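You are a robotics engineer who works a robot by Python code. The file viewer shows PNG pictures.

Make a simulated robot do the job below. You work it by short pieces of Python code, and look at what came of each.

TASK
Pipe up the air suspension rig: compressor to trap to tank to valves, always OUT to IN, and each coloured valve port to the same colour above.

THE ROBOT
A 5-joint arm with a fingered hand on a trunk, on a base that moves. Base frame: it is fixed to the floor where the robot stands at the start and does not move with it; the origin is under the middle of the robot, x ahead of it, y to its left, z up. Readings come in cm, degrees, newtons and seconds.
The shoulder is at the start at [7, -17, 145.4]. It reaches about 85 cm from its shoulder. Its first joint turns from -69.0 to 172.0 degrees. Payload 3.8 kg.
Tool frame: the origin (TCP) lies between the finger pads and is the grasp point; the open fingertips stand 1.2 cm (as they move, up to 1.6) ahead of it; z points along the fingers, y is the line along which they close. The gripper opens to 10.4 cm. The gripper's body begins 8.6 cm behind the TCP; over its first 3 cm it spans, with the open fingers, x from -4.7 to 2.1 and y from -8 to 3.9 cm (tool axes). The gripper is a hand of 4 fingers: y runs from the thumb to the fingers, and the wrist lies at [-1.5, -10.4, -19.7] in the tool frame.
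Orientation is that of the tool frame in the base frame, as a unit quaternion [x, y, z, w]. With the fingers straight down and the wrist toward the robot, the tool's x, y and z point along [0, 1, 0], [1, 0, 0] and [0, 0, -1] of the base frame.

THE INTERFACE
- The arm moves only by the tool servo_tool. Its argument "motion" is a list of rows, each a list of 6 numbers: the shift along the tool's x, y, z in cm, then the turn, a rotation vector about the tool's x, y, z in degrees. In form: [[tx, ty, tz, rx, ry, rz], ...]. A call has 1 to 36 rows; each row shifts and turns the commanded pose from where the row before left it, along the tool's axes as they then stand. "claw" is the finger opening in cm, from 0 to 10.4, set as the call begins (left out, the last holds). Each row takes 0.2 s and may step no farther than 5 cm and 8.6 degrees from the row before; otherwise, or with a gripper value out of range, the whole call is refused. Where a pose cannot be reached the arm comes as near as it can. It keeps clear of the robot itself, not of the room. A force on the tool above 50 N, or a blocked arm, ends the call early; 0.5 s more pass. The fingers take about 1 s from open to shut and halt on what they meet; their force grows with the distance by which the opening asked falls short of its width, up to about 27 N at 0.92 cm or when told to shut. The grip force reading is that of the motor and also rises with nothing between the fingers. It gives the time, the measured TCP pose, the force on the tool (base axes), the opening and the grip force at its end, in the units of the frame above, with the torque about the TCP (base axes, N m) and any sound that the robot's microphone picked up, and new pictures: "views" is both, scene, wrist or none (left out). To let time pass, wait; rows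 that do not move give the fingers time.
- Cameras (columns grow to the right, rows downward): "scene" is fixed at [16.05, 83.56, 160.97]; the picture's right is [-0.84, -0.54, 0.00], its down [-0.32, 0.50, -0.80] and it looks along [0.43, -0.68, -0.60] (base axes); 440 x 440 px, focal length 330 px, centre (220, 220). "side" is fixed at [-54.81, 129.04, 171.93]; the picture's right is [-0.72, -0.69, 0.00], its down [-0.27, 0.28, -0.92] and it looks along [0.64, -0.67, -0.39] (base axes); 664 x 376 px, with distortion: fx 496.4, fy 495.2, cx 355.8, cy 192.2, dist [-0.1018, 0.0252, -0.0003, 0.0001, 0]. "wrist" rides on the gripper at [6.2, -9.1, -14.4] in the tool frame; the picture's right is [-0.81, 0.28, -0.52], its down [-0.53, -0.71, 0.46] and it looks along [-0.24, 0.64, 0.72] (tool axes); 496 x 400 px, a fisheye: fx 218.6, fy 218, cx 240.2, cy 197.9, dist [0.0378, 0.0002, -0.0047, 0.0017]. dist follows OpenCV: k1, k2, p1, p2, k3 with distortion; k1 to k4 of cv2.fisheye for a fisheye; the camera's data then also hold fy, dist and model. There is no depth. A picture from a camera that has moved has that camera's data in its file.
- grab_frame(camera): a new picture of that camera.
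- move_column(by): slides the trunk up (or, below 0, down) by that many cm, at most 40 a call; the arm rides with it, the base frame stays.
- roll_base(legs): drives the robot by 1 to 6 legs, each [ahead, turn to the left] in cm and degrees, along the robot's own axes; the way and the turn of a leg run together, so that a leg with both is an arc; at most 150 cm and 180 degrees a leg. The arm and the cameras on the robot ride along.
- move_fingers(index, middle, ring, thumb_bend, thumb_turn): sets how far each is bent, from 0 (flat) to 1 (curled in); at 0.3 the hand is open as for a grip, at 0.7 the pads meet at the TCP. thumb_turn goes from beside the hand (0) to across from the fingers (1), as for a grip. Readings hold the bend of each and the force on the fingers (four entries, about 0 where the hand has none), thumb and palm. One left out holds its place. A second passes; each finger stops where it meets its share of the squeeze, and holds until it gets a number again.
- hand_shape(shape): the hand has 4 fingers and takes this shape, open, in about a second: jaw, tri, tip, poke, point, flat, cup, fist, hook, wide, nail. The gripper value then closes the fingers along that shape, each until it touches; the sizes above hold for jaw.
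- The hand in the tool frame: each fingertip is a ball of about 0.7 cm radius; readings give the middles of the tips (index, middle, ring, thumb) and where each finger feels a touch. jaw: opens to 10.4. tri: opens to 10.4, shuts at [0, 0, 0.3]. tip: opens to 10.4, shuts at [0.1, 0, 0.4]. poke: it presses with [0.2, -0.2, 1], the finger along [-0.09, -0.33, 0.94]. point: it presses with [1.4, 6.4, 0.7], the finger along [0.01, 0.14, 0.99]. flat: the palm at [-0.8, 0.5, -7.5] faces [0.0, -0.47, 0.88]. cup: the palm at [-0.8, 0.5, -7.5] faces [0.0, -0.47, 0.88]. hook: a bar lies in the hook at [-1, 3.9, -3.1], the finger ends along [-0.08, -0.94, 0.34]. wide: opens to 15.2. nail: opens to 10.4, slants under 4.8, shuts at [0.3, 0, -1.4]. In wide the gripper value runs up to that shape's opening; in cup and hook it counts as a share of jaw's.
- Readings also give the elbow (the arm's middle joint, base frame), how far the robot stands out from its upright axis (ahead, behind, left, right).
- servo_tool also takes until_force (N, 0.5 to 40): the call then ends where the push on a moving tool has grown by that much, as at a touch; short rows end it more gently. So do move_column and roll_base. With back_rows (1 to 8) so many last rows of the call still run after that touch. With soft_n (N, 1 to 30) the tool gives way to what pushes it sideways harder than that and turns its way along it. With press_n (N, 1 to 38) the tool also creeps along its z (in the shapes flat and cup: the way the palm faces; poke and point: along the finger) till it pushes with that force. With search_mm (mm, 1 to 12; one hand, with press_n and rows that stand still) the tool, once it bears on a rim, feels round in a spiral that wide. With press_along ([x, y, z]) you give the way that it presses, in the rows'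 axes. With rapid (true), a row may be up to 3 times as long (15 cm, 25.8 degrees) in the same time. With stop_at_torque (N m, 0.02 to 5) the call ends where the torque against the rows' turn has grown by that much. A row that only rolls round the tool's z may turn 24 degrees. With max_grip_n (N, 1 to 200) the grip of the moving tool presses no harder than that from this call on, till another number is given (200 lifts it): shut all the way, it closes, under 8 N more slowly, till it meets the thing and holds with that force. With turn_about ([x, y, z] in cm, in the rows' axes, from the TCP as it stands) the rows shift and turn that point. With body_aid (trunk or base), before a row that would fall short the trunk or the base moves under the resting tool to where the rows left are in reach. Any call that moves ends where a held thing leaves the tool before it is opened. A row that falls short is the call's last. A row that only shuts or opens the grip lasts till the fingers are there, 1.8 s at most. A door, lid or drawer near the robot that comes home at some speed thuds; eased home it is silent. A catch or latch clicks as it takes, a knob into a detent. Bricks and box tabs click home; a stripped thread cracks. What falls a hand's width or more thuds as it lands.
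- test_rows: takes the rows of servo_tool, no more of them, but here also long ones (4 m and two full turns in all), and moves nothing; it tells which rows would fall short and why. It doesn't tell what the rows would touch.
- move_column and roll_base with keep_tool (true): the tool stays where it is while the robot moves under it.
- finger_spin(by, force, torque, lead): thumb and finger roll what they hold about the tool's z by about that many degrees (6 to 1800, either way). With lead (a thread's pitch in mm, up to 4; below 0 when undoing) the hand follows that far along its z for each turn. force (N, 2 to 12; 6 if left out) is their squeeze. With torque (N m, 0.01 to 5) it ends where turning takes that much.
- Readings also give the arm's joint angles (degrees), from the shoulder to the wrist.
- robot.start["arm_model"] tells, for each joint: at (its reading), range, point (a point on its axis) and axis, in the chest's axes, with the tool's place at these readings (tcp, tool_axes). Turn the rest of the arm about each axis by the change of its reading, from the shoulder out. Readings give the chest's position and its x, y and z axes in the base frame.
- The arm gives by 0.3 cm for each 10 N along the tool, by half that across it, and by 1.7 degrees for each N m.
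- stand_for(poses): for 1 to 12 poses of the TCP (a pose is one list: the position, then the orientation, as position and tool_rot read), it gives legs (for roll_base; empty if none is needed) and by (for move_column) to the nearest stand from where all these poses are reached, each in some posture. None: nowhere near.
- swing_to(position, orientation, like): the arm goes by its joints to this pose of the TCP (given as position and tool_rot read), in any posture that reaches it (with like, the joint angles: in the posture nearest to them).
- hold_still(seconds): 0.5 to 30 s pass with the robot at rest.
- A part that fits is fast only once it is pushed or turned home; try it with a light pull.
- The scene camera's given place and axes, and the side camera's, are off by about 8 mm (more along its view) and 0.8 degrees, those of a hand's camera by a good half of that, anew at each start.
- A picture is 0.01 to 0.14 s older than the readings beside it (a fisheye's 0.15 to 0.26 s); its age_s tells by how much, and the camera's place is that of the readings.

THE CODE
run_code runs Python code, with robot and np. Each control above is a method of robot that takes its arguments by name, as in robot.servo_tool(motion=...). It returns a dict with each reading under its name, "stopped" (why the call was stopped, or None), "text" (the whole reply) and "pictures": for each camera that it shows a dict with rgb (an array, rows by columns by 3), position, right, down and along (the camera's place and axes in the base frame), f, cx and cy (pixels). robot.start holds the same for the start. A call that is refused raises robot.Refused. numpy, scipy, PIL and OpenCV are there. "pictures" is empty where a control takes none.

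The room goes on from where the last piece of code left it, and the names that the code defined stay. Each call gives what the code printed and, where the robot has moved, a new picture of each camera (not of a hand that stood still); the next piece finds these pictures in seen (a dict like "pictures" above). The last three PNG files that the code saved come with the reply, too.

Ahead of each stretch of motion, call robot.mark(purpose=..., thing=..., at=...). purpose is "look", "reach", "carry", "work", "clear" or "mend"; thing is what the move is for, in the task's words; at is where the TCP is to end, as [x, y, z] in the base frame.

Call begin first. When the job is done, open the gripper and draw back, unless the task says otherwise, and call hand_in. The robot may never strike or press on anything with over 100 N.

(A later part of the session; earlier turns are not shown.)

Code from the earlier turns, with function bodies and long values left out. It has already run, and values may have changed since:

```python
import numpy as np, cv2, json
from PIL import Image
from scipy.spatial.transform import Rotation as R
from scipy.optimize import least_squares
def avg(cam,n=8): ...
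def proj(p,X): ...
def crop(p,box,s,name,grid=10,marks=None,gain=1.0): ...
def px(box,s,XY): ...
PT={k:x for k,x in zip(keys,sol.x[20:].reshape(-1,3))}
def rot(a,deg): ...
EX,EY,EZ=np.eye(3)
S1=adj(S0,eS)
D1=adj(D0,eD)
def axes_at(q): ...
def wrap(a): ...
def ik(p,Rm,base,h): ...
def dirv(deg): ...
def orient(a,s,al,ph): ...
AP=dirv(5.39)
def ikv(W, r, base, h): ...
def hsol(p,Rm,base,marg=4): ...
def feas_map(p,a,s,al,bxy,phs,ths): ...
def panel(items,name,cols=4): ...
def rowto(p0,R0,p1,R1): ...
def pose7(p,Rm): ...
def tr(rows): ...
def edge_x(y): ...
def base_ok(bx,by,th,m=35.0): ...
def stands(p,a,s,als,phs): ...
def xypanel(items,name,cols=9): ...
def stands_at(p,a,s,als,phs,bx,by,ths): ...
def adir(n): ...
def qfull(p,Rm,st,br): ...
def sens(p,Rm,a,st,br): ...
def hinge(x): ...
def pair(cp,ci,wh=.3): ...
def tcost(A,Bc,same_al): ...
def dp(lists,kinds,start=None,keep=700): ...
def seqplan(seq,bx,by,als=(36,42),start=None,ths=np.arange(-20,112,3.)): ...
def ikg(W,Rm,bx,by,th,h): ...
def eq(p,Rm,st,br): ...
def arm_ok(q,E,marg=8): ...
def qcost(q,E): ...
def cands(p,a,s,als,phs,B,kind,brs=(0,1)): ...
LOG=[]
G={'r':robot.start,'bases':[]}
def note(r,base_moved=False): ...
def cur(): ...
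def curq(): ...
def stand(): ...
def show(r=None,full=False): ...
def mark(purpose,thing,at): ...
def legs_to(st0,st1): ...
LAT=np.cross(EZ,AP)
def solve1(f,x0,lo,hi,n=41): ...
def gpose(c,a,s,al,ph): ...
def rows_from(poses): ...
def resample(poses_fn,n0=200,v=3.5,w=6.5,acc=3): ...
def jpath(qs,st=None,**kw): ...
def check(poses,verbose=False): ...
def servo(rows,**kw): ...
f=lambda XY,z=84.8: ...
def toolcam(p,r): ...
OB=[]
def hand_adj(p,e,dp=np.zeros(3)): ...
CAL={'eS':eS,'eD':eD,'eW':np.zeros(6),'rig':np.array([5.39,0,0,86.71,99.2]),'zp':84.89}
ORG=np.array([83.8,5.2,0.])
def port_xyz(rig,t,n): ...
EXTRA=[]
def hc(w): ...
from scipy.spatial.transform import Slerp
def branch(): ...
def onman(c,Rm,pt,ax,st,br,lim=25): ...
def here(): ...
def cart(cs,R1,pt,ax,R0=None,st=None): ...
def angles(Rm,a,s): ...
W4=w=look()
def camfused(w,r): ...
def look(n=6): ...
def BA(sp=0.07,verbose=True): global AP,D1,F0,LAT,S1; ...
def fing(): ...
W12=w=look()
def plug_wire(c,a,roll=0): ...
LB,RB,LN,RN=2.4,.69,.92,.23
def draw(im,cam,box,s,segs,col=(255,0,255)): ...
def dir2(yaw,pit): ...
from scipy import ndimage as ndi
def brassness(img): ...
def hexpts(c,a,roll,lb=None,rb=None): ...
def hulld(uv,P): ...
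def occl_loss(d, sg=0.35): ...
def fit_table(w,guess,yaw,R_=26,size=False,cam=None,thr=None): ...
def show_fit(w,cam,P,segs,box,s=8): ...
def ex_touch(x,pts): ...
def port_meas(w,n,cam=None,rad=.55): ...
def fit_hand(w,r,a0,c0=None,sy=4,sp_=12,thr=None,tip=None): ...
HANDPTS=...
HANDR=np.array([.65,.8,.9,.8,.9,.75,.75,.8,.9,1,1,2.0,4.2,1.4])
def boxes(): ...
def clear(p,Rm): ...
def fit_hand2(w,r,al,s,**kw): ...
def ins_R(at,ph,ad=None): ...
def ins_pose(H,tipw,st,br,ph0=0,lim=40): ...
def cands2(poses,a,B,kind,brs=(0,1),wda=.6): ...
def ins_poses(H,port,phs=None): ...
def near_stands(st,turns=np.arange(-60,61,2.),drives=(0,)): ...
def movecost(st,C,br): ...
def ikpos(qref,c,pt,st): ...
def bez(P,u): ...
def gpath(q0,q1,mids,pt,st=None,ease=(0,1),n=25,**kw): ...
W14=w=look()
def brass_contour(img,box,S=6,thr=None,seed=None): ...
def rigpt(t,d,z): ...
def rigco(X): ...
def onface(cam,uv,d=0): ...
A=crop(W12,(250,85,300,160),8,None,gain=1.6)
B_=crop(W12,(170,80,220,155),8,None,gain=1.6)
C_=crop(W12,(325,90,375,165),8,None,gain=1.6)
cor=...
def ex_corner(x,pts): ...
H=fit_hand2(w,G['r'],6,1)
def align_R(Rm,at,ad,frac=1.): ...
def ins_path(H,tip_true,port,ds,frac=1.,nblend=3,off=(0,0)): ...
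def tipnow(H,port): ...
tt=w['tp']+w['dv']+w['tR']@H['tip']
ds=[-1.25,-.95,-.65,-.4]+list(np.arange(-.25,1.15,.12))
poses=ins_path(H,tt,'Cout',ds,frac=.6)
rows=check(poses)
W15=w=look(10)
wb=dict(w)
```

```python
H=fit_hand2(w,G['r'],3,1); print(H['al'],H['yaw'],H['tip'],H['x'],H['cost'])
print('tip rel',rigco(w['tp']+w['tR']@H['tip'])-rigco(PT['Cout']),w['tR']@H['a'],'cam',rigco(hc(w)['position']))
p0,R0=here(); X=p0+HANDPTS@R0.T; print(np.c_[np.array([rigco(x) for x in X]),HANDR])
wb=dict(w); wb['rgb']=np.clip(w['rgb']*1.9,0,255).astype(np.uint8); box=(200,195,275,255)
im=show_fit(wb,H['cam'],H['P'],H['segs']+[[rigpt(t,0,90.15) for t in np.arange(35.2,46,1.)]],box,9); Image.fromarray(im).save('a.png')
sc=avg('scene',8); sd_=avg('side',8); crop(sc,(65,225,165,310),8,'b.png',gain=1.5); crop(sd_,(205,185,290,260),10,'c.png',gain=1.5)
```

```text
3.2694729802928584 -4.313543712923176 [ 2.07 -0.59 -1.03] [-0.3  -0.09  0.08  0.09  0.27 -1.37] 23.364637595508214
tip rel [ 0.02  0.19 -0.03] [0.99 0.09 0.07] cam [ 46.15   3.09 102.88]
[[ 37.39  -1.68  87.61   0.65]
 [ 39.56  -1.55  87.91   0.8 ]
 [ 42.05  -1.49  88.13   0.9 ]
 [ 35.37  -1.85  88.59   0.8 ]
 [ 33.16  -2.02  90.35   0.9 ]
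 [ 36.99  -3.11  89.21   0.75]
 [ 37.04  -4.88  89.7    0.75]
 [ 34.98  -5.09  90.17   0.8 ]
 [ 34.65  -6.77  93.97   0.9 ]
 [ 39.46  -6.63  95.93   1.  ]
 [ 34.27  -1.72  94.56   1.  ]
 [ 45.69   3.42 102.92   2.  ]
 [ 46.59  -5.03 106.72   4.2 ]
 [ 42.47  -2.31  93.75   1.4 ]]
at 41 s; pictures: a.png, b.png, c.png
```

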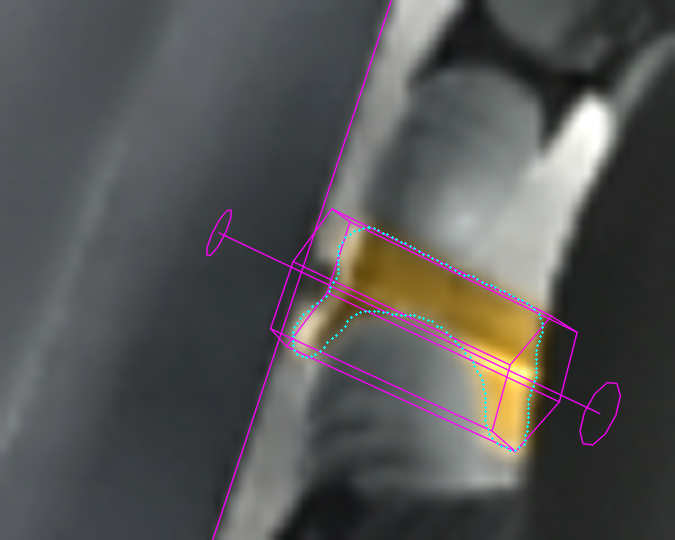

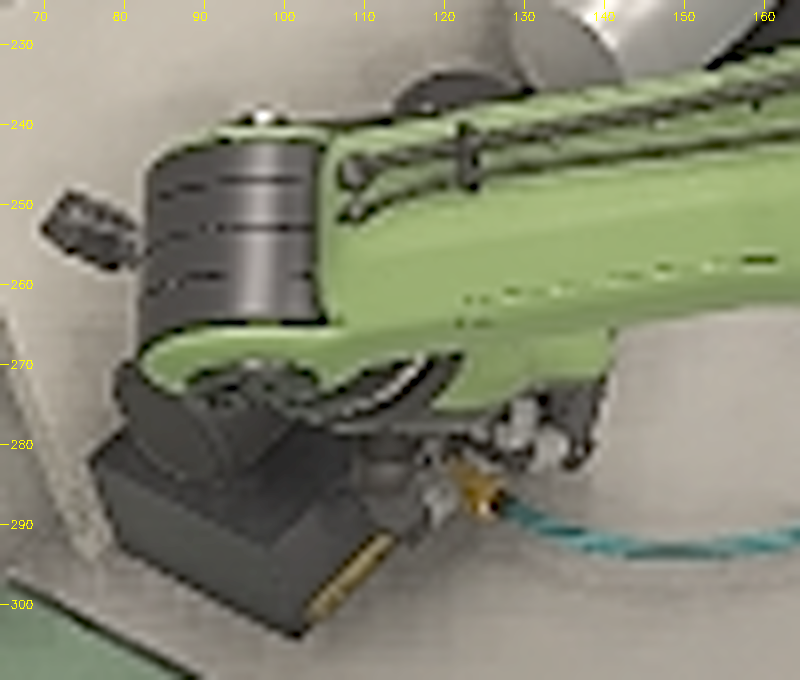

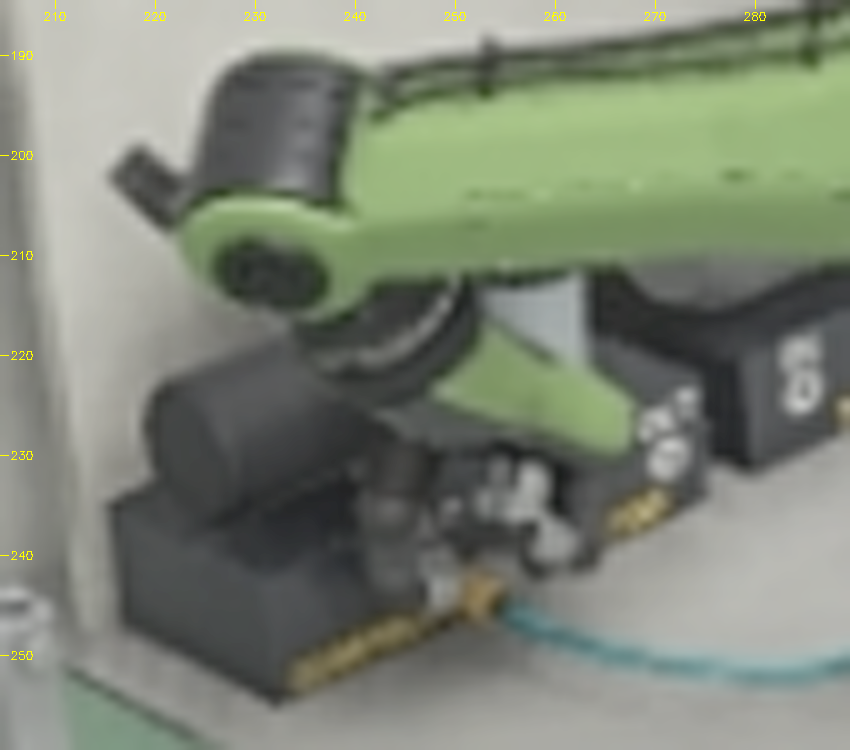

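```python
p0,R0=here(); al_=[float(x) for x in R0.T@AP]; pb=p0.copy()
servo([[0]*6]*3,press_n=8,press_along=al_,search_mm=4); show(); fing(); print(tipnow(H,'Cout'))
W16=w=look(10); wb=dict(w); wb['rgb']=np.clip(w['rgb']*1.9,0,255).astype(np.uint8); crop(wb,(200,195,275,255),9,'a.png')
sc=avg('scene',8); sd_=avg('side',8); Image.fromarray(np.hstack([crop(sc,(100,265,150,305),11,None,gain=1.5),crop(sd_,(228,222,278,262),11,None,gain=1.5)])).save('b.png')
```

```text
t 58.1 stop None p [77.86 43.21 86.26] F [0.0, 0.4, -0.5] T [-0.04, 0.0, 0.02] w 0.59 gf 6.5 q [ 36.3  34.3  37.6 -93.7 128.6] st [  7.    29.04  63.18 135.03] fkerr [ 0.06 -0.08 -0.04] [-0.01  0.05 -0.01]
   > mean force: [-1.09, -0.12, -0.21]
   > touch: [[0.28, 0.35, -0.9], -, -, [0.33, -0.98, -0.91]]
   > out of reach, approached as far as the arm can: row 3 (row 3: the arm is stretched; short by 0.0 cm and 0.0 degrees)
   > joints allow a turn about the tool's z of: [0.0, 0.0]
   > the tool went since the first touch: [-0.03, 0.23, 0.03]
ff [6.9, 0.0, 0.0, 0.0, 7.7, 0.0] tips [[0.34, 0.76, -1.32], [-0.96, -0.2, -5.88], [-2.52, -0.45, -6.59], [0.34, -1.6, -1.53]] bend [0.75, 1.0, 1.0, 0.5, 1.0]
[0.36 0.44 0.  ]
at 58 s; pictures: scene, wrist, side, a.png, b.png
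```

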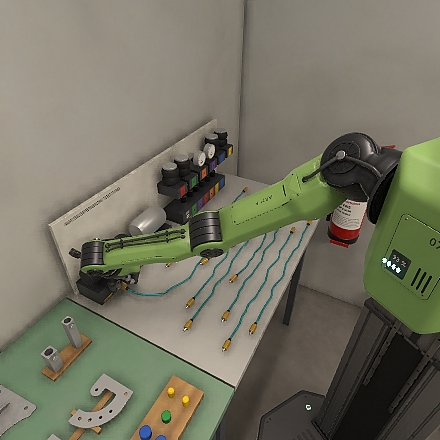

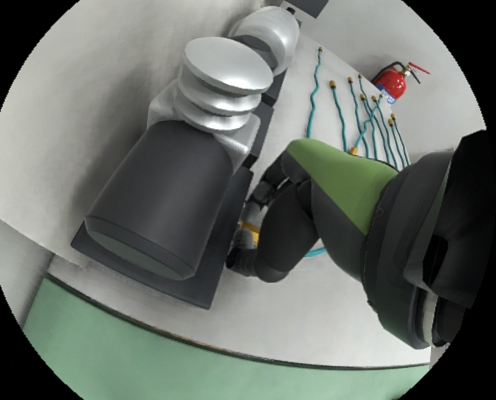

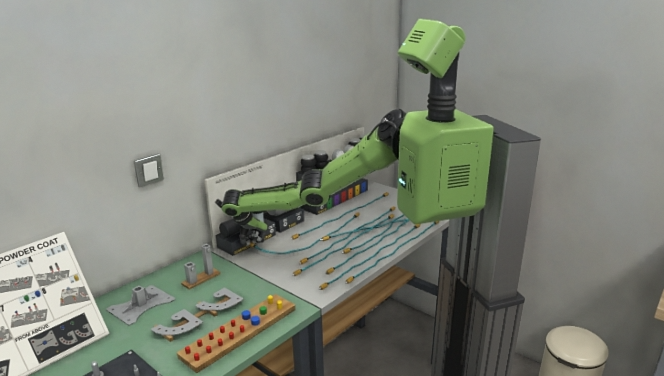

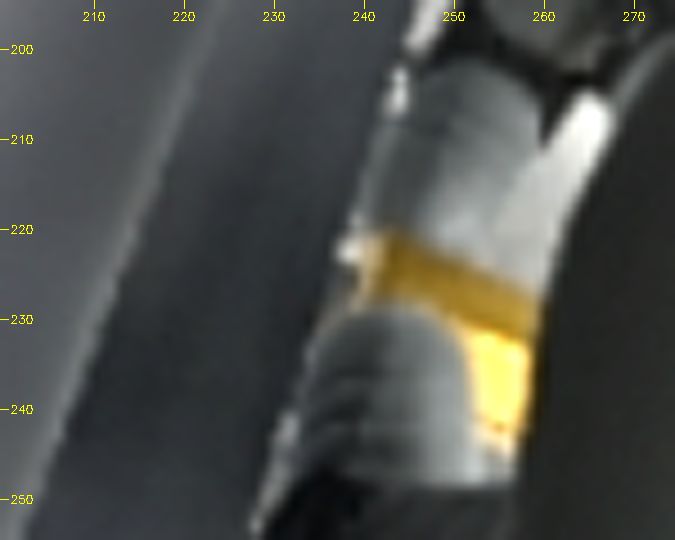

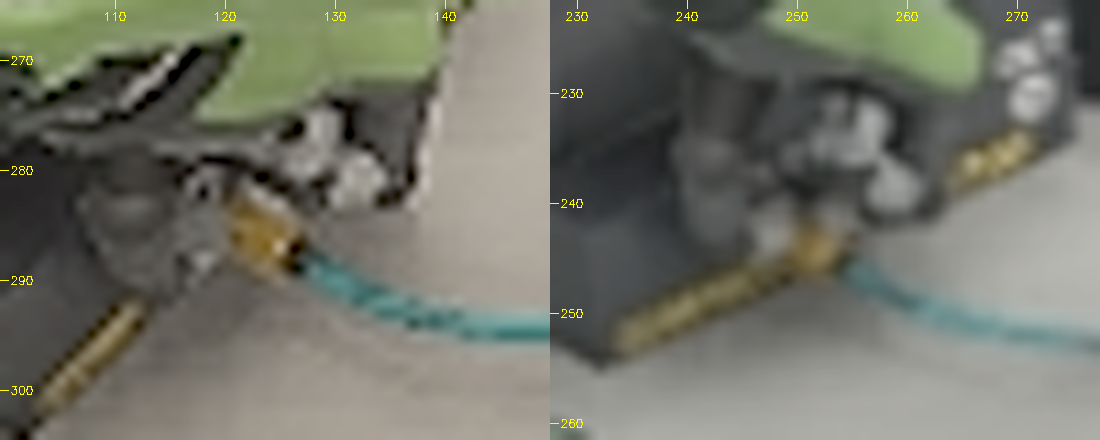

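```python
H=fit_hand2(w,G['r'],3,1); print(H['al'],H['yaw'],H['tip'],H['x'],H['cost'])
print('tip rel',rigco(w['tp']+w['tR']@H['tip'])-rigco(PT['Cout']),w['tR']@H['a'])
wb=dict(w); wb['rgb']=np.clip(w['rgb']*1.9,0,255).astype(np.uint8); box=(215,205,275,255)
im=show_fit(wb,H['cam'],H['P'],H['segs']+[[rigpt(t,0,90.15) for t in np.arange(35.2,46,1.)]],box,9); Image.fromarray(im).save('a.png')
ims=[]; ideal=plug_wire(PT['Cout']-AP*(LB/2+LN),AP)
for cam,img,box,s in ((S1,sc,np.array([110,274,140,298]),20),(D1,sd_,np.array([236,232,266,256]),20)):
    im=draw(crop(img,tuple(box),s,None,grid=0,gain=1.5),cam,box,s,H['segs']); im2=draw(crop(img,tuple(box),s,None,grid=0,gain=1.5),cam,box,s,ideal,(0,255,255)); ims.append(np.vstack([im,im2]))
Image.fromarray(np.hstack(ims)).save('b.png')
print(LOG[-1]['text'])
```

```text
10.34573431732922 -1.4300420368302191 [ 2.22 -0.51 -0.85] [-0.21 -0.07  0.06  0.12  7.34 -5.21] 18.430503847294155
tip rel [ 0.29  0.65 -0.15] [ 1.    0.06 -0.07]
time_s: 58.1
position: [77.86, 43.21, 86.26]
tool_rot: [0.996, 0.01, 0.054, -0.063]
force: [0.0, 0.4, -0.5]
mean force: [-1.09, -0.12, -0.21]
wrist_torque: [-0.04, 0.0, 0.02]
grip_width: 0.59
grasp_force: 6.5
shape: nail
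bend: [0.75, 1.0, 1.0, 0.5, 1.0]
finger forces: [6.9, 0.0, 0.0, 0.0, 7.7, 0.0]
fingertips: [[0.34, 0.76, -1.32], [-0.96, -0.2, -5.88], [-2.52, -0.45, -6.59], [0.34, -1.6, -1.53]]
touch: [[0.28, 0.35, -0.9], -, -, [0.33, -0.98, -0.91]]
joint angles: [36.3, 34.3, 0.0, 37.6, 0.0, -93.7, 128.6]
elbow: [50.93, 35.82, 114.11]
out of reach, approached as far as the arm can: row 3 (row 3: the arm is stretched; short by 0.0 cm and 0.0 degrees)
joints allow a turn about the tool's z of: [0.0, 0.0]
the tool went since the first touch: [-0.03, 0.23, 0.03]
trunk travel left (down, up): [-80.3, 13.7]
robot x, y, heading: [7.05, 29.11, 63.0]
stands out: [55.9, 27.2, 30.9, 60.4]
chest position: [6.91, 28.98, 135.03]
chest axes: [[0.4512, 0.8924, -0.0001], [-0.8924, 0.4512, 0.0003], [0.0003, -0.0001, 1.0]]
at 58 s; pictures: a.png, b.png
```

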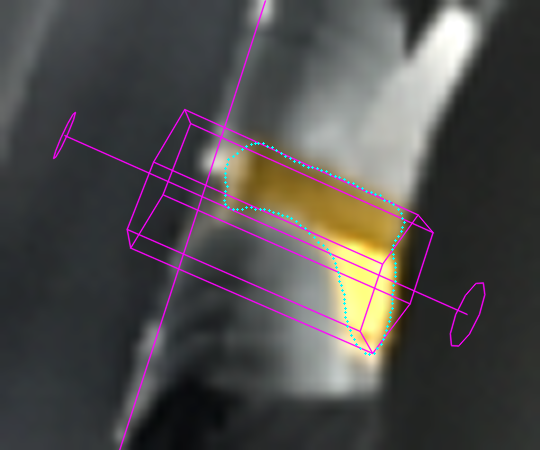

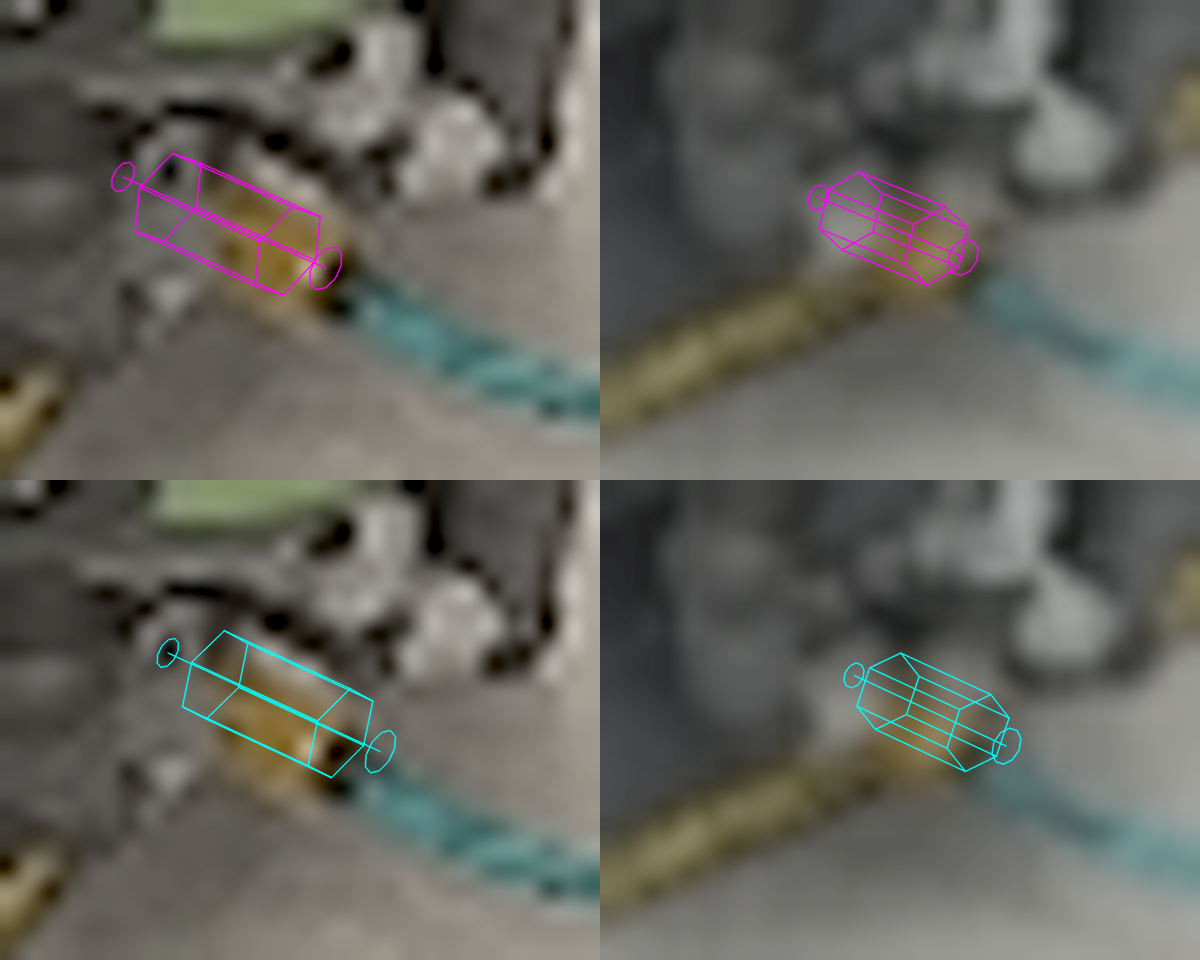

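```python
def jac2(cam,X): return np.array([(proj(cam,X+.1*d)-proj(cam,X))*10 for d in (LAT,AP,EZ)])
X=PT['Cout']-3*AP
print(jac2(S1,X),jac2(D1,X),jac2(hc(w),X),sep='\n')
uS=px((110,274),20,(350,296)); uD=px((236,232),20,(366,283)); cam=hc(w)
P=H['P']; upper=P[(P[:,0]>244)&(P[:,0]<258)&(P[:,1]<221+(P[:,0]-243)*.45+2)]
def f(x):
    tip=PT['Cout']+x[0]*LAT+x[1]*AP+x[2]*EZ; ax=dir2(CAL['rig'][0]+x[3],x[4]); c=tip-ax*(LB/2+LN); j=c-ax*(LB/2+.75)
    d=hulld(proj(cam,hexpts(c,ax,0)),upper); ct=w['tR'].T@(c-w['tp']); at=w['tR'].T@ax; pin=ct+at*(0.3-ct[0])/at[0]
    return np.r_[(proj(S1,j)-uS)/.35,(proj(D1,j)-uD)/.5,d[::4]/.5,(proj(cam,c+ax*LB/2)[0]-238.3)/1.,(pin[1]+.38)/.15,(pin[2]+1.1)/.2,x[1]/.1,x[3]/15,x[4]/15]
s=least_squares(f,np.zeros(5),x_scale=[1,1,1,20,20]); print(s.x,np.sqrt(np.diag(np.linalg.inv(s.jac.T@s.jac))),s.fun)
```

```text
[[-2.28  2.27]
 [-2.63 -1.22]
 [-0.56 -2.31]]
[[-2.19  1.06]
 [-1.89 -0.88]
 [-0.23 -2.51]]
[[ -2.68  10.47]
 [-10.21  -4.56]
 [  5.64  -3.39]]
[ 0.1   0.06 -0.19 -5.45 -3.21] [0.13 0.07 0.22 2.59 3.99] [ 0.42 -0.93  1.54 -1.03  0.93  0.82  0.72  0.32 -0.09 -0.78 -0.89  0.32  0.32 -0.1   0.62 -0.36 -0.21]
at 58 s; pictures: none, as the robot has not moved
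```

```python
x=s.x; tipw=PT['Cout']+.13*LAT+.05*AP-.22*EZ; axw=dir2(CAL['rig'][0]-4,-1)
H=dict(tip=w['tR'].T@(tipw-w['tp']),a=w['tR'].T@axw); print(H)
ds=[-.15,-.3,-.35,-.25]+list(np.arange(-.13,.75,.11))
p0,R0=here(); st=stand(); t0=p0+R0@H['tip']; sh=t0-tipw; R1=align_R(R0,H['a'],AP,.6); sl=Slerp([0,1],R.from_matrix([R0,R1]))
tg=PT['Cout']+sh; e0=t0-tg; e0-=AP*(e0@AP); poses=[(p0,R0)]
for i,d in enumerate(ds):
    u=min(1,i/2); poses.append(onman(tg+d*AP+e0*(1-u),sl(u).as_matrix(),H['tip'],AP,st,0)[:2])
rows=check(poses); print(eq(*poses[-1],st,0)[1])
mark('mend','hose end into the compressor OUT',poses[-1][0])
servo(rows,until_force=3); show(); fing(); print(tipnow(H,'Cout'),rigco(t0)-rigco(PT['Cout']))
def peek(w=None,port='Cout',gain=1.9):
    w=w or look(10); wb=dict(w); wb['rgb']=np.clip(w['rgb']*gain,0,255).astype(np.uint8)
    sc=avg('scene',6); sd_=avg('side',6); u=proj(S1,PT[port]-1.5*AP).astype(int); v=proj(D1,PT[port]-1.5*AP).astype(int)
    ims=[crop(wb,(205,198,275,254),7,None),crop(sc,(u[0]-14,u[1]-14,u[0]+14,u[1]+14),14,None,gain=1.4,marks=proj(S1,PT[port])),crop(sd_,(v[0]-14,v[1]-14,v[0]+14,v[1]+14),14,None,gain=1.4,marks=proj(D1,PT[port]))]
    Image.fromarray(np.hstack(ims)).save('a.png'); return w
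W17=peek()
```

```text
{'tip': array([ 1.63, -0.31, -0.87]), 'a': array([0.99, 0.01, 0.13])}
rows 12 min rig/table clearance [-0.08  1.96] | every row is in reach
[ 35.58  34.87  38.68 -92.59 126.62]
t 60.8 stop stopped in row 11: the force on the tool changed by as much as was asked; the commanded pose now lies on the row's line, as far along as the tool got p [77.97 42.91 86.62] F [-3.1, 0.0, 0.1] T [0.01, -0.06, 0.0] w 0.41 gf 10.7 q [ 34.3  34.8  41.  -94.  127.3] st [  7.    29.04  63.18 135.03] fkerr [-0.15 -0.1   0.03] [ 0.05 -0.03  0.06]
   > touch: [[0.46, 0.39, -0.94], -, -, [0.59, -0.88, -0.9]]
   > joints allow a turn about the tool's z of: [10.0, 0.0]
   > stopped in row 11: the force on the tool changed by as much as was asked; the commanded pose now lies on the row's line, as far along as the tool got
ff [11.6, 0.0, 0.0, 0.1, 11.3, 0.1] tips [[0.53, 0.67, -1.22], [-0.96, -0.2, -5.88], [-2.52, -0.45, -6.59], [0.33, -1.42, -1.52]] bend [0.75, 1.0, 1.0, 0.5, 1.0]
[-0.1   0.17  0.11] [ 0.13  0.   -0.24]
at 61 s; pictures: scene, wrist, side, a.png
```

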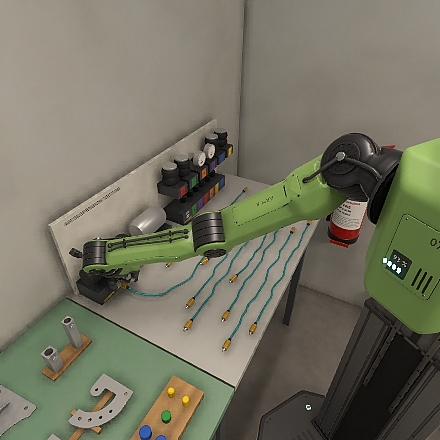

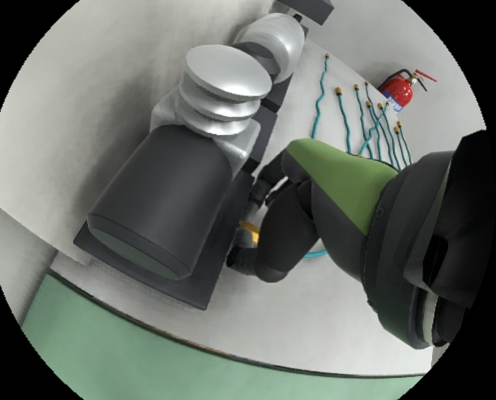

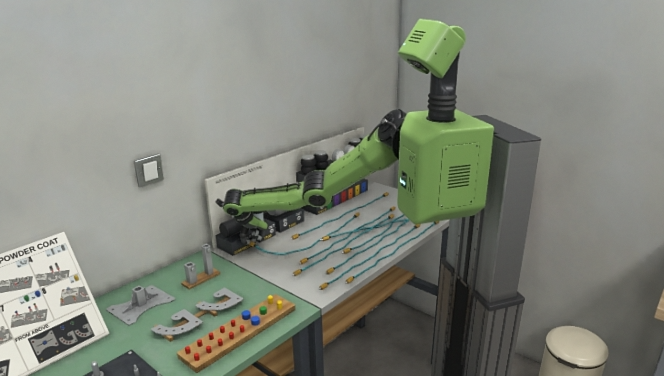

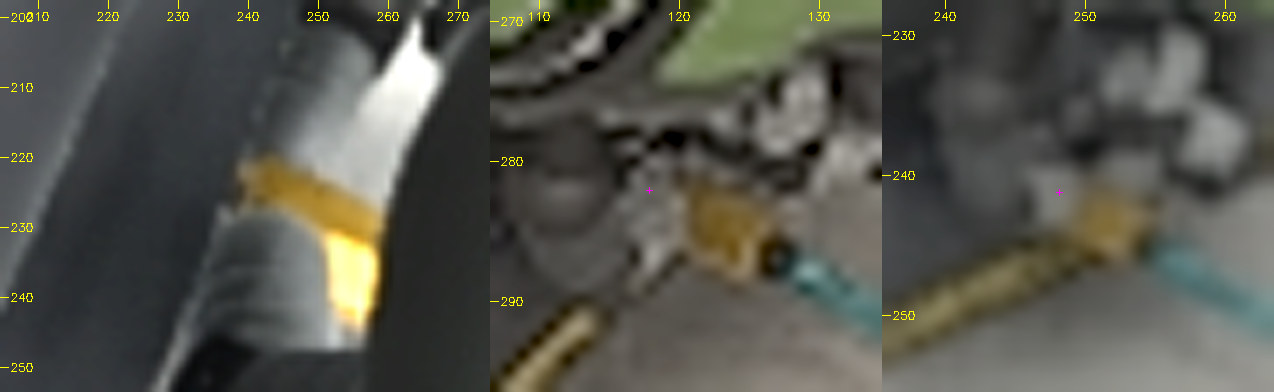

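```python
sA=avg('scene',14)
def straight(H,dists):
    p0,R0=here(); st=stand(); br=branch(); t0=p0+R0@H['tip']
    return [(p0,R0)]+[onman(t0+d*AP,R0,H['tip'],AP,st,br)[:2] for d in dists]
def track(a,b,c,r=5):
    """shift of the patch round pixel c from picture a to b"""
    f=lambda im:np.stack([ndi.gaussian_filter(im['rgb'][...,k].astype(float),.6) for k in range(3)],-1); A,B=f(a),f(b)
    yy,xx=np.mgrid[-r:r+1,-r:r+1]; k=np.hypot(xx,yy)<=r; xx,yy=xx[k]+c[0],yy[k]+c[1]
    g=lambda I,d:np.concatenate([ndi.map_coordinates(I[...,j],[yy+d[1],xx+d[0]],order=1) for j in range(3)])
    a0=g(A,(0,0)); return min((least_squares(lambda d:g(B,d)-a0,d0,diff_step=None,jac='3-point') for d0 in ([.1,.1],[-1,-.5],[-2,-1])),key=lambda s:s.cost).x
poses=straight(H,np.arange(.07,.57,.07)); rows=rows_from(poses)
servo(rows+[[0]*6]*0,until_force=4.5); show(); fing(); print(tipnow(H,'Cout'))
sB=avg('scene',14); print('collar shift px',track(sA,sB,(126,286),4))
W18=peek()
```

```text
t 62.5 stop stopped in row 6: the force on the tool changed by as much as was asked; the commanded pose now lies on the row's line, as far along as the tool got p [78.25 43.08 86.64] F [-3.4, -1.2, 2.8] T [0.04, -0.06, 0.06] w 0.42 gf 15.2 q [ 34.7  34.8  40.3 -93.3 127.2] st [  7.    29.04  63.18 134.94] fkerr [-0.05 -0.05  0.18] [ 0.07 -0.12 -0.01]
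   > touch: [[0.21, 0.38, -0.96], -, -, [0.12, -0.8, -0.91]]
   > joints allow a turn about the tool's z of: [10.0, -10.0]
   > stopped in row 6: the force on the tool changed by as much as was asked; the commanded pose now lies on the row's line, as far along as the tool got
ff [18.9, 0.0, 0.0, 0.1, 18.9, 0.1] tips [[0.27, 0.75, -1.23], [-0.96, -0.2, -5.88], [-2.52, -0.45, -6.59], [0.33, -1.42, -1.52]] bend [0.75, 1.0, 1.0, 0.5, 1.0]
[0.02 0.41 0.06]
collar shift px [-0.72 -0.13]
at 62 s; pictures: scene, wrist, side, a.png
```

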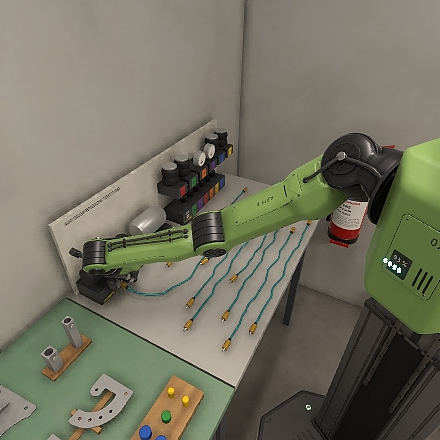

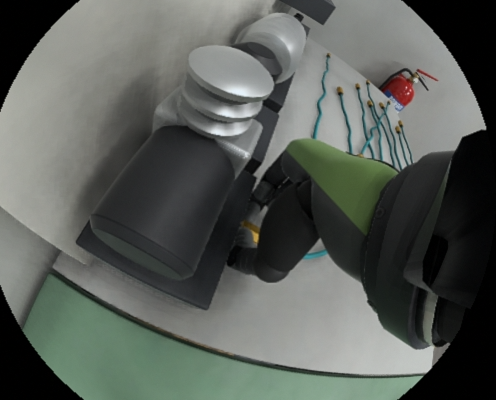

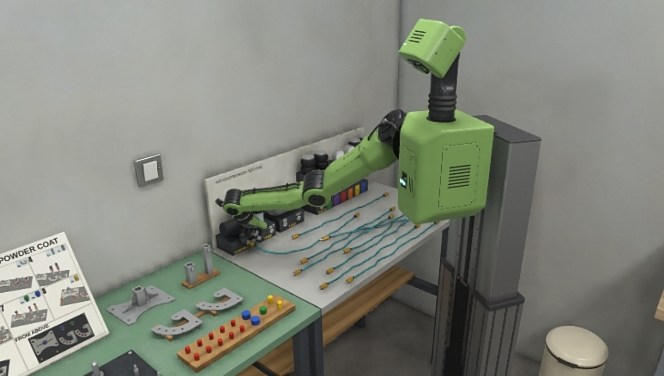

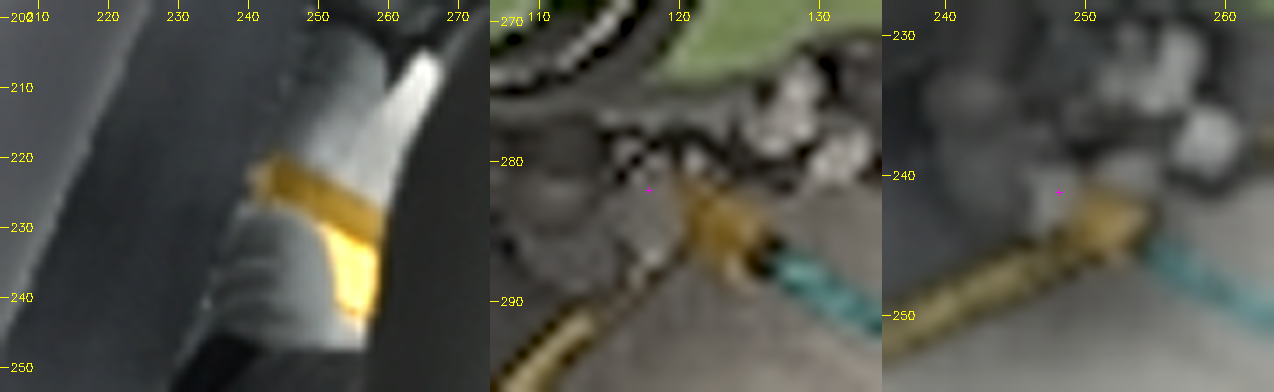

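```python
p0,R0=here(); st=stand(); t0=p0+R0@H['tip']
poses=[(p0,R0)]+[onman(t0+d*AP+EZ*min(d*.4,.06),R0,H['tip'],AP,st,0)[:2] for d in np.arange(.07,.57,.07)]; rows=rows_from(poses)
servo(rows+[[0]*6]*3,until_force=6,back_rows=3); show(); fing(); print(tipnow(H,'Cout'))
sC=avg('scene',14); print('collar shift px',track(sB,sC,(125,286),4))
W19=peek()
```

```text
t 65.3 stop None p [78.29 43.14 86.58] F [-5.2, -0.4, 3.5] T [0.02, -0.08, 0.0] w 0.42 gf 14.8 q [ 35.6  34.9  38.7 -92.5 126.7] st [  6.99  29.04  63.18 134.94] fkerr [-0.23  0.01  0.13] [ 0.05 -0.07  0.02]
   > mean force: [-5.49, -0.17, 3.57]
   > touch: [[0.19, 0.48, -0.9], -, -, [0.15, -0.81, -0.89]]
   > joints allow a turn about the tool's z of: [10.0, -50.0]
   > a touch in row 9; it went on from row 10
ff [18.8, 0.0, 0.1, 0.0, 19.2, 0.0] tips [[0.27, 0.75, -1.23], [-0.96, -0.2, -5.88], [-2.52, -0.45, -6.59], [0.33, -1.42, -1.52]] bend [0.75, 1.0, 1.0, 0.5, 1.0]
[0.03 0.55 0.02]
collar shift px [-0.23 -0.28]
at 65 s; pictures: scene, wrist, side, a.png
```

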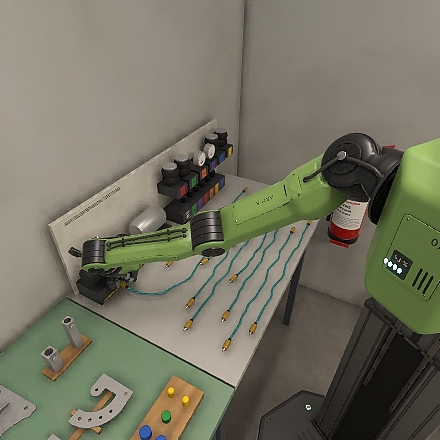

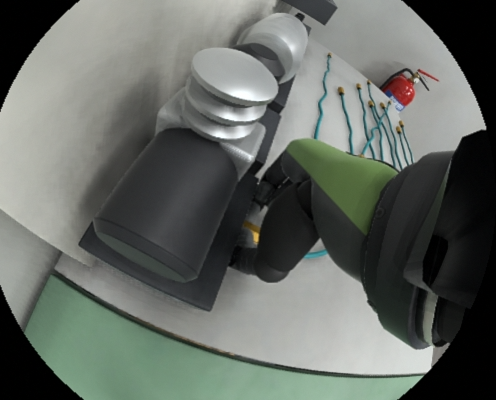

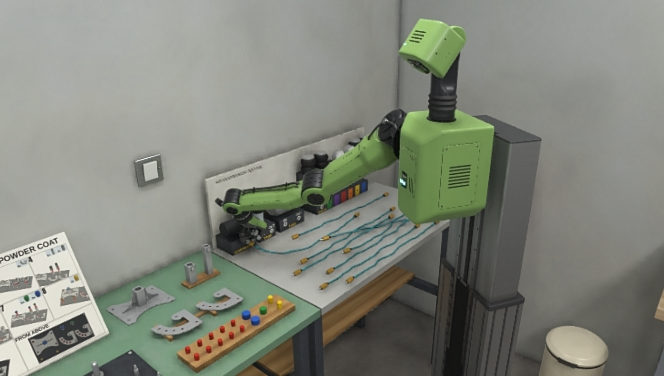

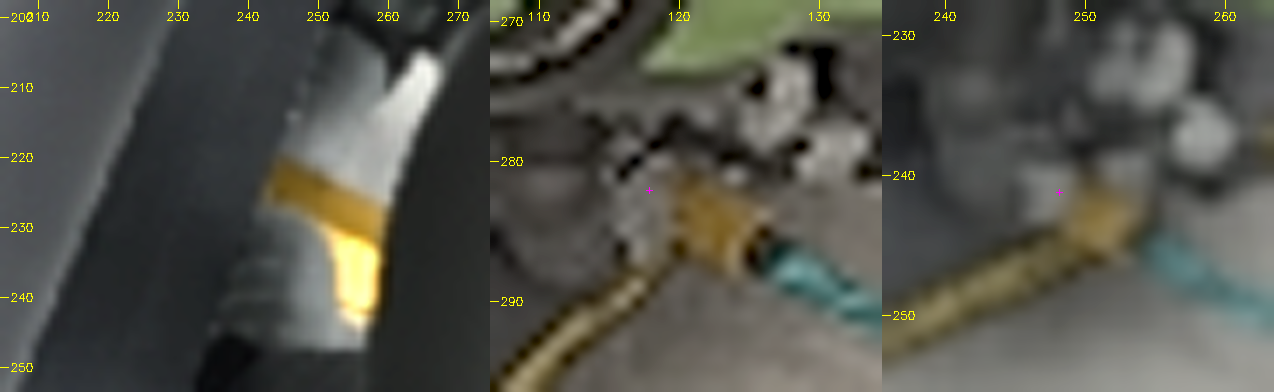

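```python
def nudge(H,steps,still=3,**kw):
    """steps: cumulative (lat, in, up) shifts of the tip"""
    p0,R0=here(); st=stand(); br=branch(); t0=p0+R0@H['tip']
    poses=[(p0,R0)]+[onman(t0+s[0]*LAT+s[1]*AP+s[2]*EZ,R0,H['tip'],AP,st,br)[:2] for s in steps]
    if 'until_force' in kw and still: kw['back_rows']=still
    return servo(rows_from(poses)+[[0]*6]*still,**kw)
nudge(H,[(0,0,.1),(0,0,.2)]); show(); fing(); print(tipnow(H,'Cout'))
sD_=avg('scene',14); print('collar shift px',track(sC,sD_,(125,286),4))
W20=peek()
```

```text
t 66.4 stop None p [78.28 43.14 86.62] F [-3.4, -0.5, 0.1] T [-0.02, -0.07, 0.02] w 0.4 gf 15.0 q [ 35.4  34.9  39.4 -93.  126.8] st [  6.99  29.04  63.18 134.94] fkerr [-0.2  -0.06  0.01] [-0.02  0.03 -0.11]
   > mean force: [-4.15, -1.11, -0.07]
   > touch: [[0.15, 0.46, -0.93], -, -, [0.24, -0.8, -0.86]]
   > joints allow a turn about the tool's z of: [10.0, -50.0]
ff [18.3, 0.0, 0.1, 0.0, 16.6, 0.0] tips [[0.27, 0.75, -1.23], [-0.96, -0.2, -5.88], [-2.52, -0.45, -6.59], [0.33, -1.42, -1.52]] bend [0.75, 1.0, 1.0, 0.5, 1.0]
[0.07 0.52 0.12]
collar shift px [-0.11 -0.2 ]
at 66 s; pictures: scene, wrist, side, a.png
```

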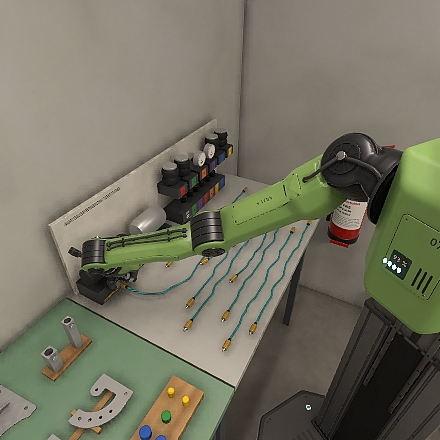

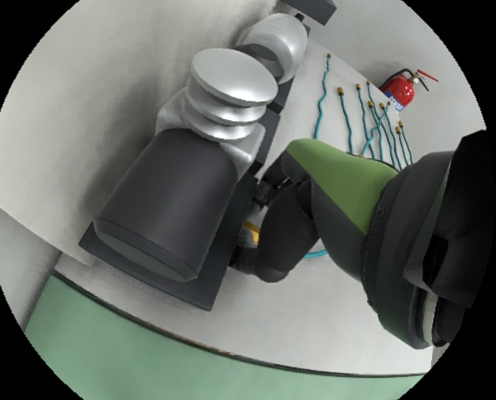

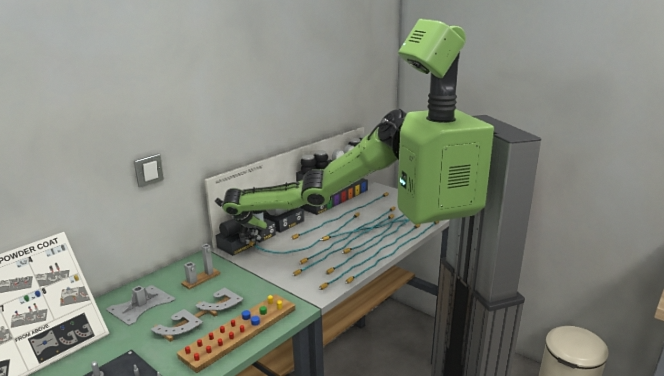

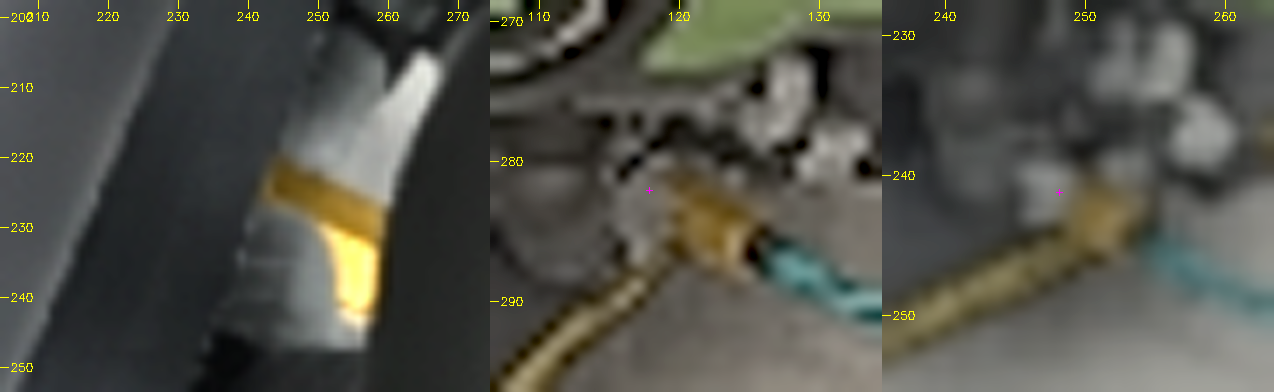

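```python
nudge(H,[(-.02*i/3,.08*i,0) for i in range(1,9)],until_force=7); show(); fing(); print(tipnow(H,'Cout'))
sE=avg('scene',14); print('collar shift px',track(sD_,sE,(125,286),4))
W21=peek()
```

```text
t 69.1 stop None p [78.5  43.09 86.74] F [-5.9, -3.0, 1.7] T [0.03, -0.06, -0.01] w 0.42 gf 15.1 q [ 36.5  34.9  37.4 -92.1 126.4] st [  6.99  29.04  63.18 134.94] fkerr [-0.12 -0.17  0.23] [-0.08 -0.04 -0.02]
   > mean force: [-6.06, -2.14, 1.74]
   > touch: [[0.18, 0.41, -0.92], -, -, [0.18, -0.74, -0.86]]
   > joints allow a turn about the tool's z of: [10.0, -40.0]
   > a touch in row 7; it went on from row 9
ff [19.0, 0.1, 0.1, 0.0, 16.7, 0.1] tips [[0.27, 0.75, -1.23], [-0.96, -0.2, -5.88], [-2.52, -0.45, -6.59], [0.19, -1.38, -1.48]] bend [0.75, 1.0, 1.0, 0.5, 1.0]
[0.05 0.71 0.12]
collar shift px [-0.11 -0.23]
at 69 s; pictures: scene, wrist, side, a.png
```

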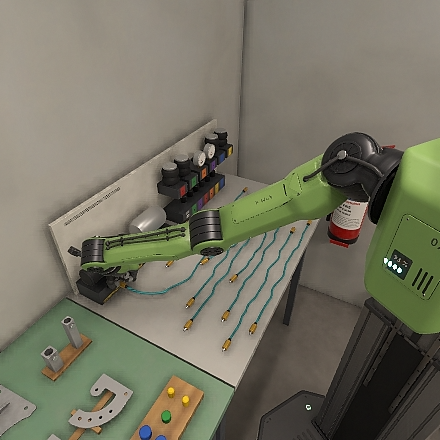

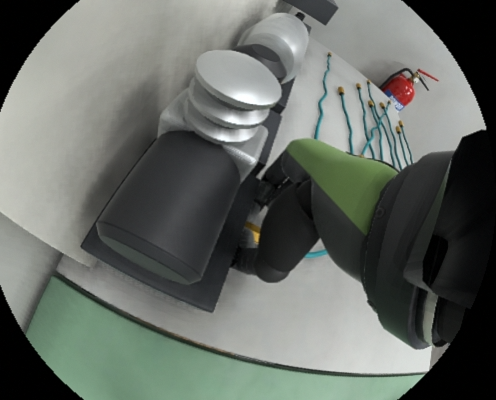

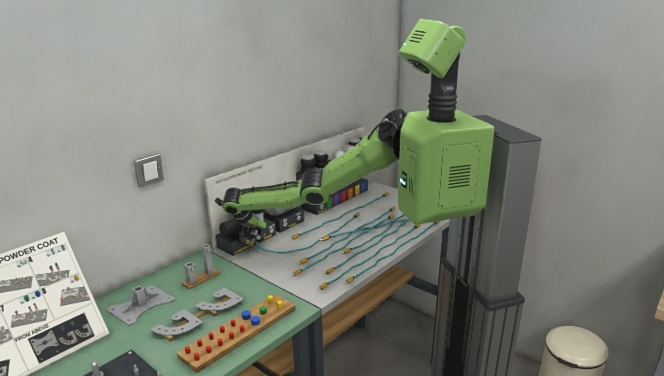

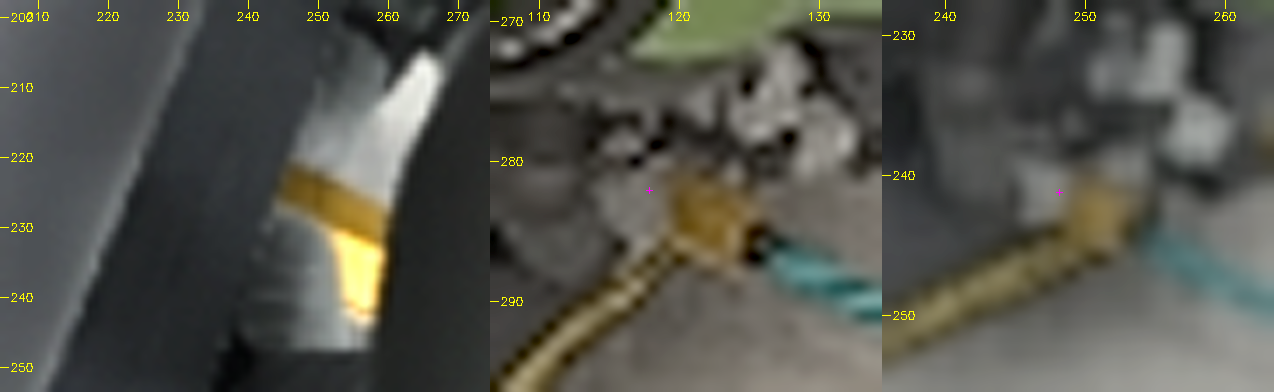

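```python
p0,R0=here(); st=stand(); t0=p0+R0@H['tip']
poses=[(p0,R0)]+[onman(t0+d*AP+l*LAT,R0,H['tip'],AP,st,0)[:2] for d,l in ((-.1,-.03),(-.2,-.05),(-.7,-.08),(-1.15,-.08))]
mark('mend','hose end into the compressor OUT',poses[-1][0])
servo(rows_from(poses),claw=2.2); show(); fing(); print(tipnow(H,'Cout'))
sF=avg('scene',14); print('collar shift px',track(sE,sF,(126,287),2))
W22=peek()
```

```text
t 70.9 stop None p [77.57 42.89 86.57] F [0.5, -0.2, 0.5] T [-0.02, -0.01, 0.0] w 2.31 gf 0.1 q [ 33.4  34.6  42.9 -95.6 127.6] st [  6.99  29.04  63.18 134.97] fkerr [-0.04 -0.15 -0.06] [-0.    0.1  -0.17]
   > joints allow a turn about the tool's z of: [0.0, -20.0]
ff [0.0, 0.1, 0.0, 0.1, 0.1, 0.1] tips [[0.23, 1.89, -1.38], [-0.91, -0.35, -4.8], [-2.51, -0.64, -5.6], [0.3, -1.89, -1.53]] bend [0.72, 0.93, 0.95, 0.5, 1.0]
[-0.05 -0.28  0.09]
collar shift px [0.19 0.07]
at 71 s; pictures: scene, wrist, side, a.png
```

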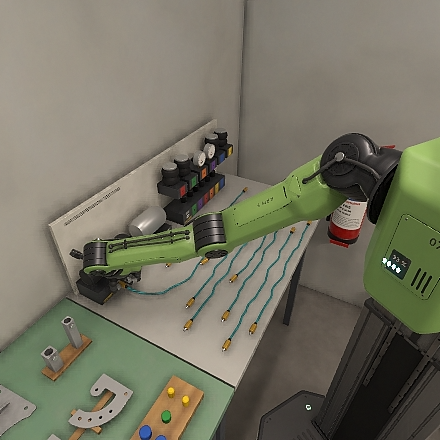

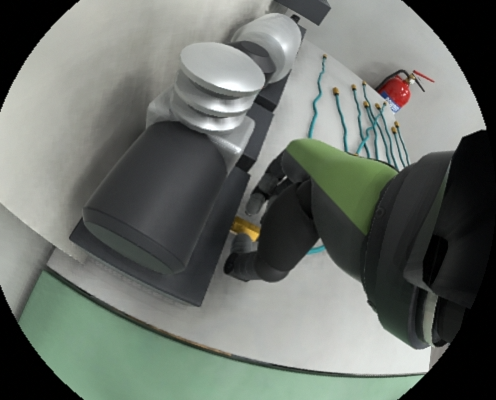

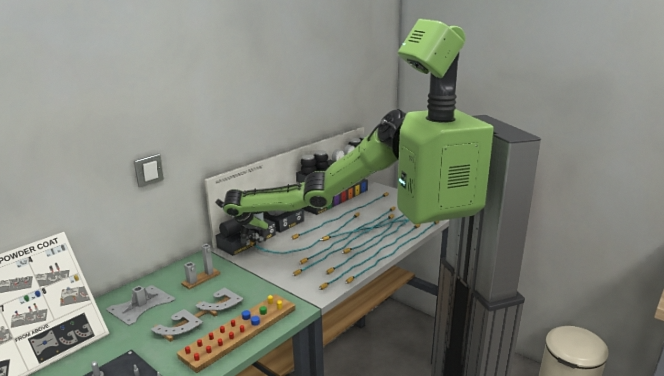

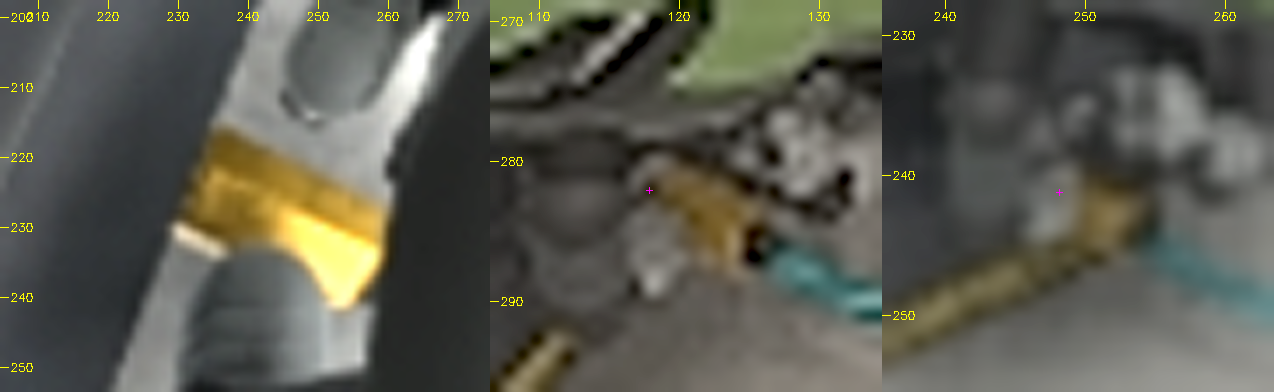

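```python
def fit_seated(w,port,cam=None,R_=30):
    cam=cam or hc(w); c0=PT[port]-AP*LB/2; uv=proj(cam,c0); box=(max(0,int(uv[0])-R_),max(0,int(uv[1])-R_),int(uv[0])+R_,int(uv[1])+R_)
    P,_,_=brass_contour(w['rgb'],box,seed=uv); return P,box
w=W22; cam=hc(w); P,box=fit_seated(w,'Cout'); wb=dict(w); wb['rgb']=np.clip(w['rgb']*1.6,0,255).astype(np.uint8); box=(215,205,275,250)
ims=[]
for gap in (0,.4):
    segs=plug_wire(PT['Cout']-AP*(LB/2+gap),AP)
    im=show_fit(wb,cam,[],segs+[[rigpt(t,0,90.15) for t in np.arange(35.2,46,1.)]],box,8)
    b2=np.array([110,274,134,292]); im2=draw(crop(sF,tuple(b2),20,None,grid=0,gain=1.5),S1,b2,20,segs); ims.append(np.hstack([im,im2]))
Image.fromarray(np.vstack(ims)).save('a.png')
```

```text
at 71 s; pictures: a.png
```

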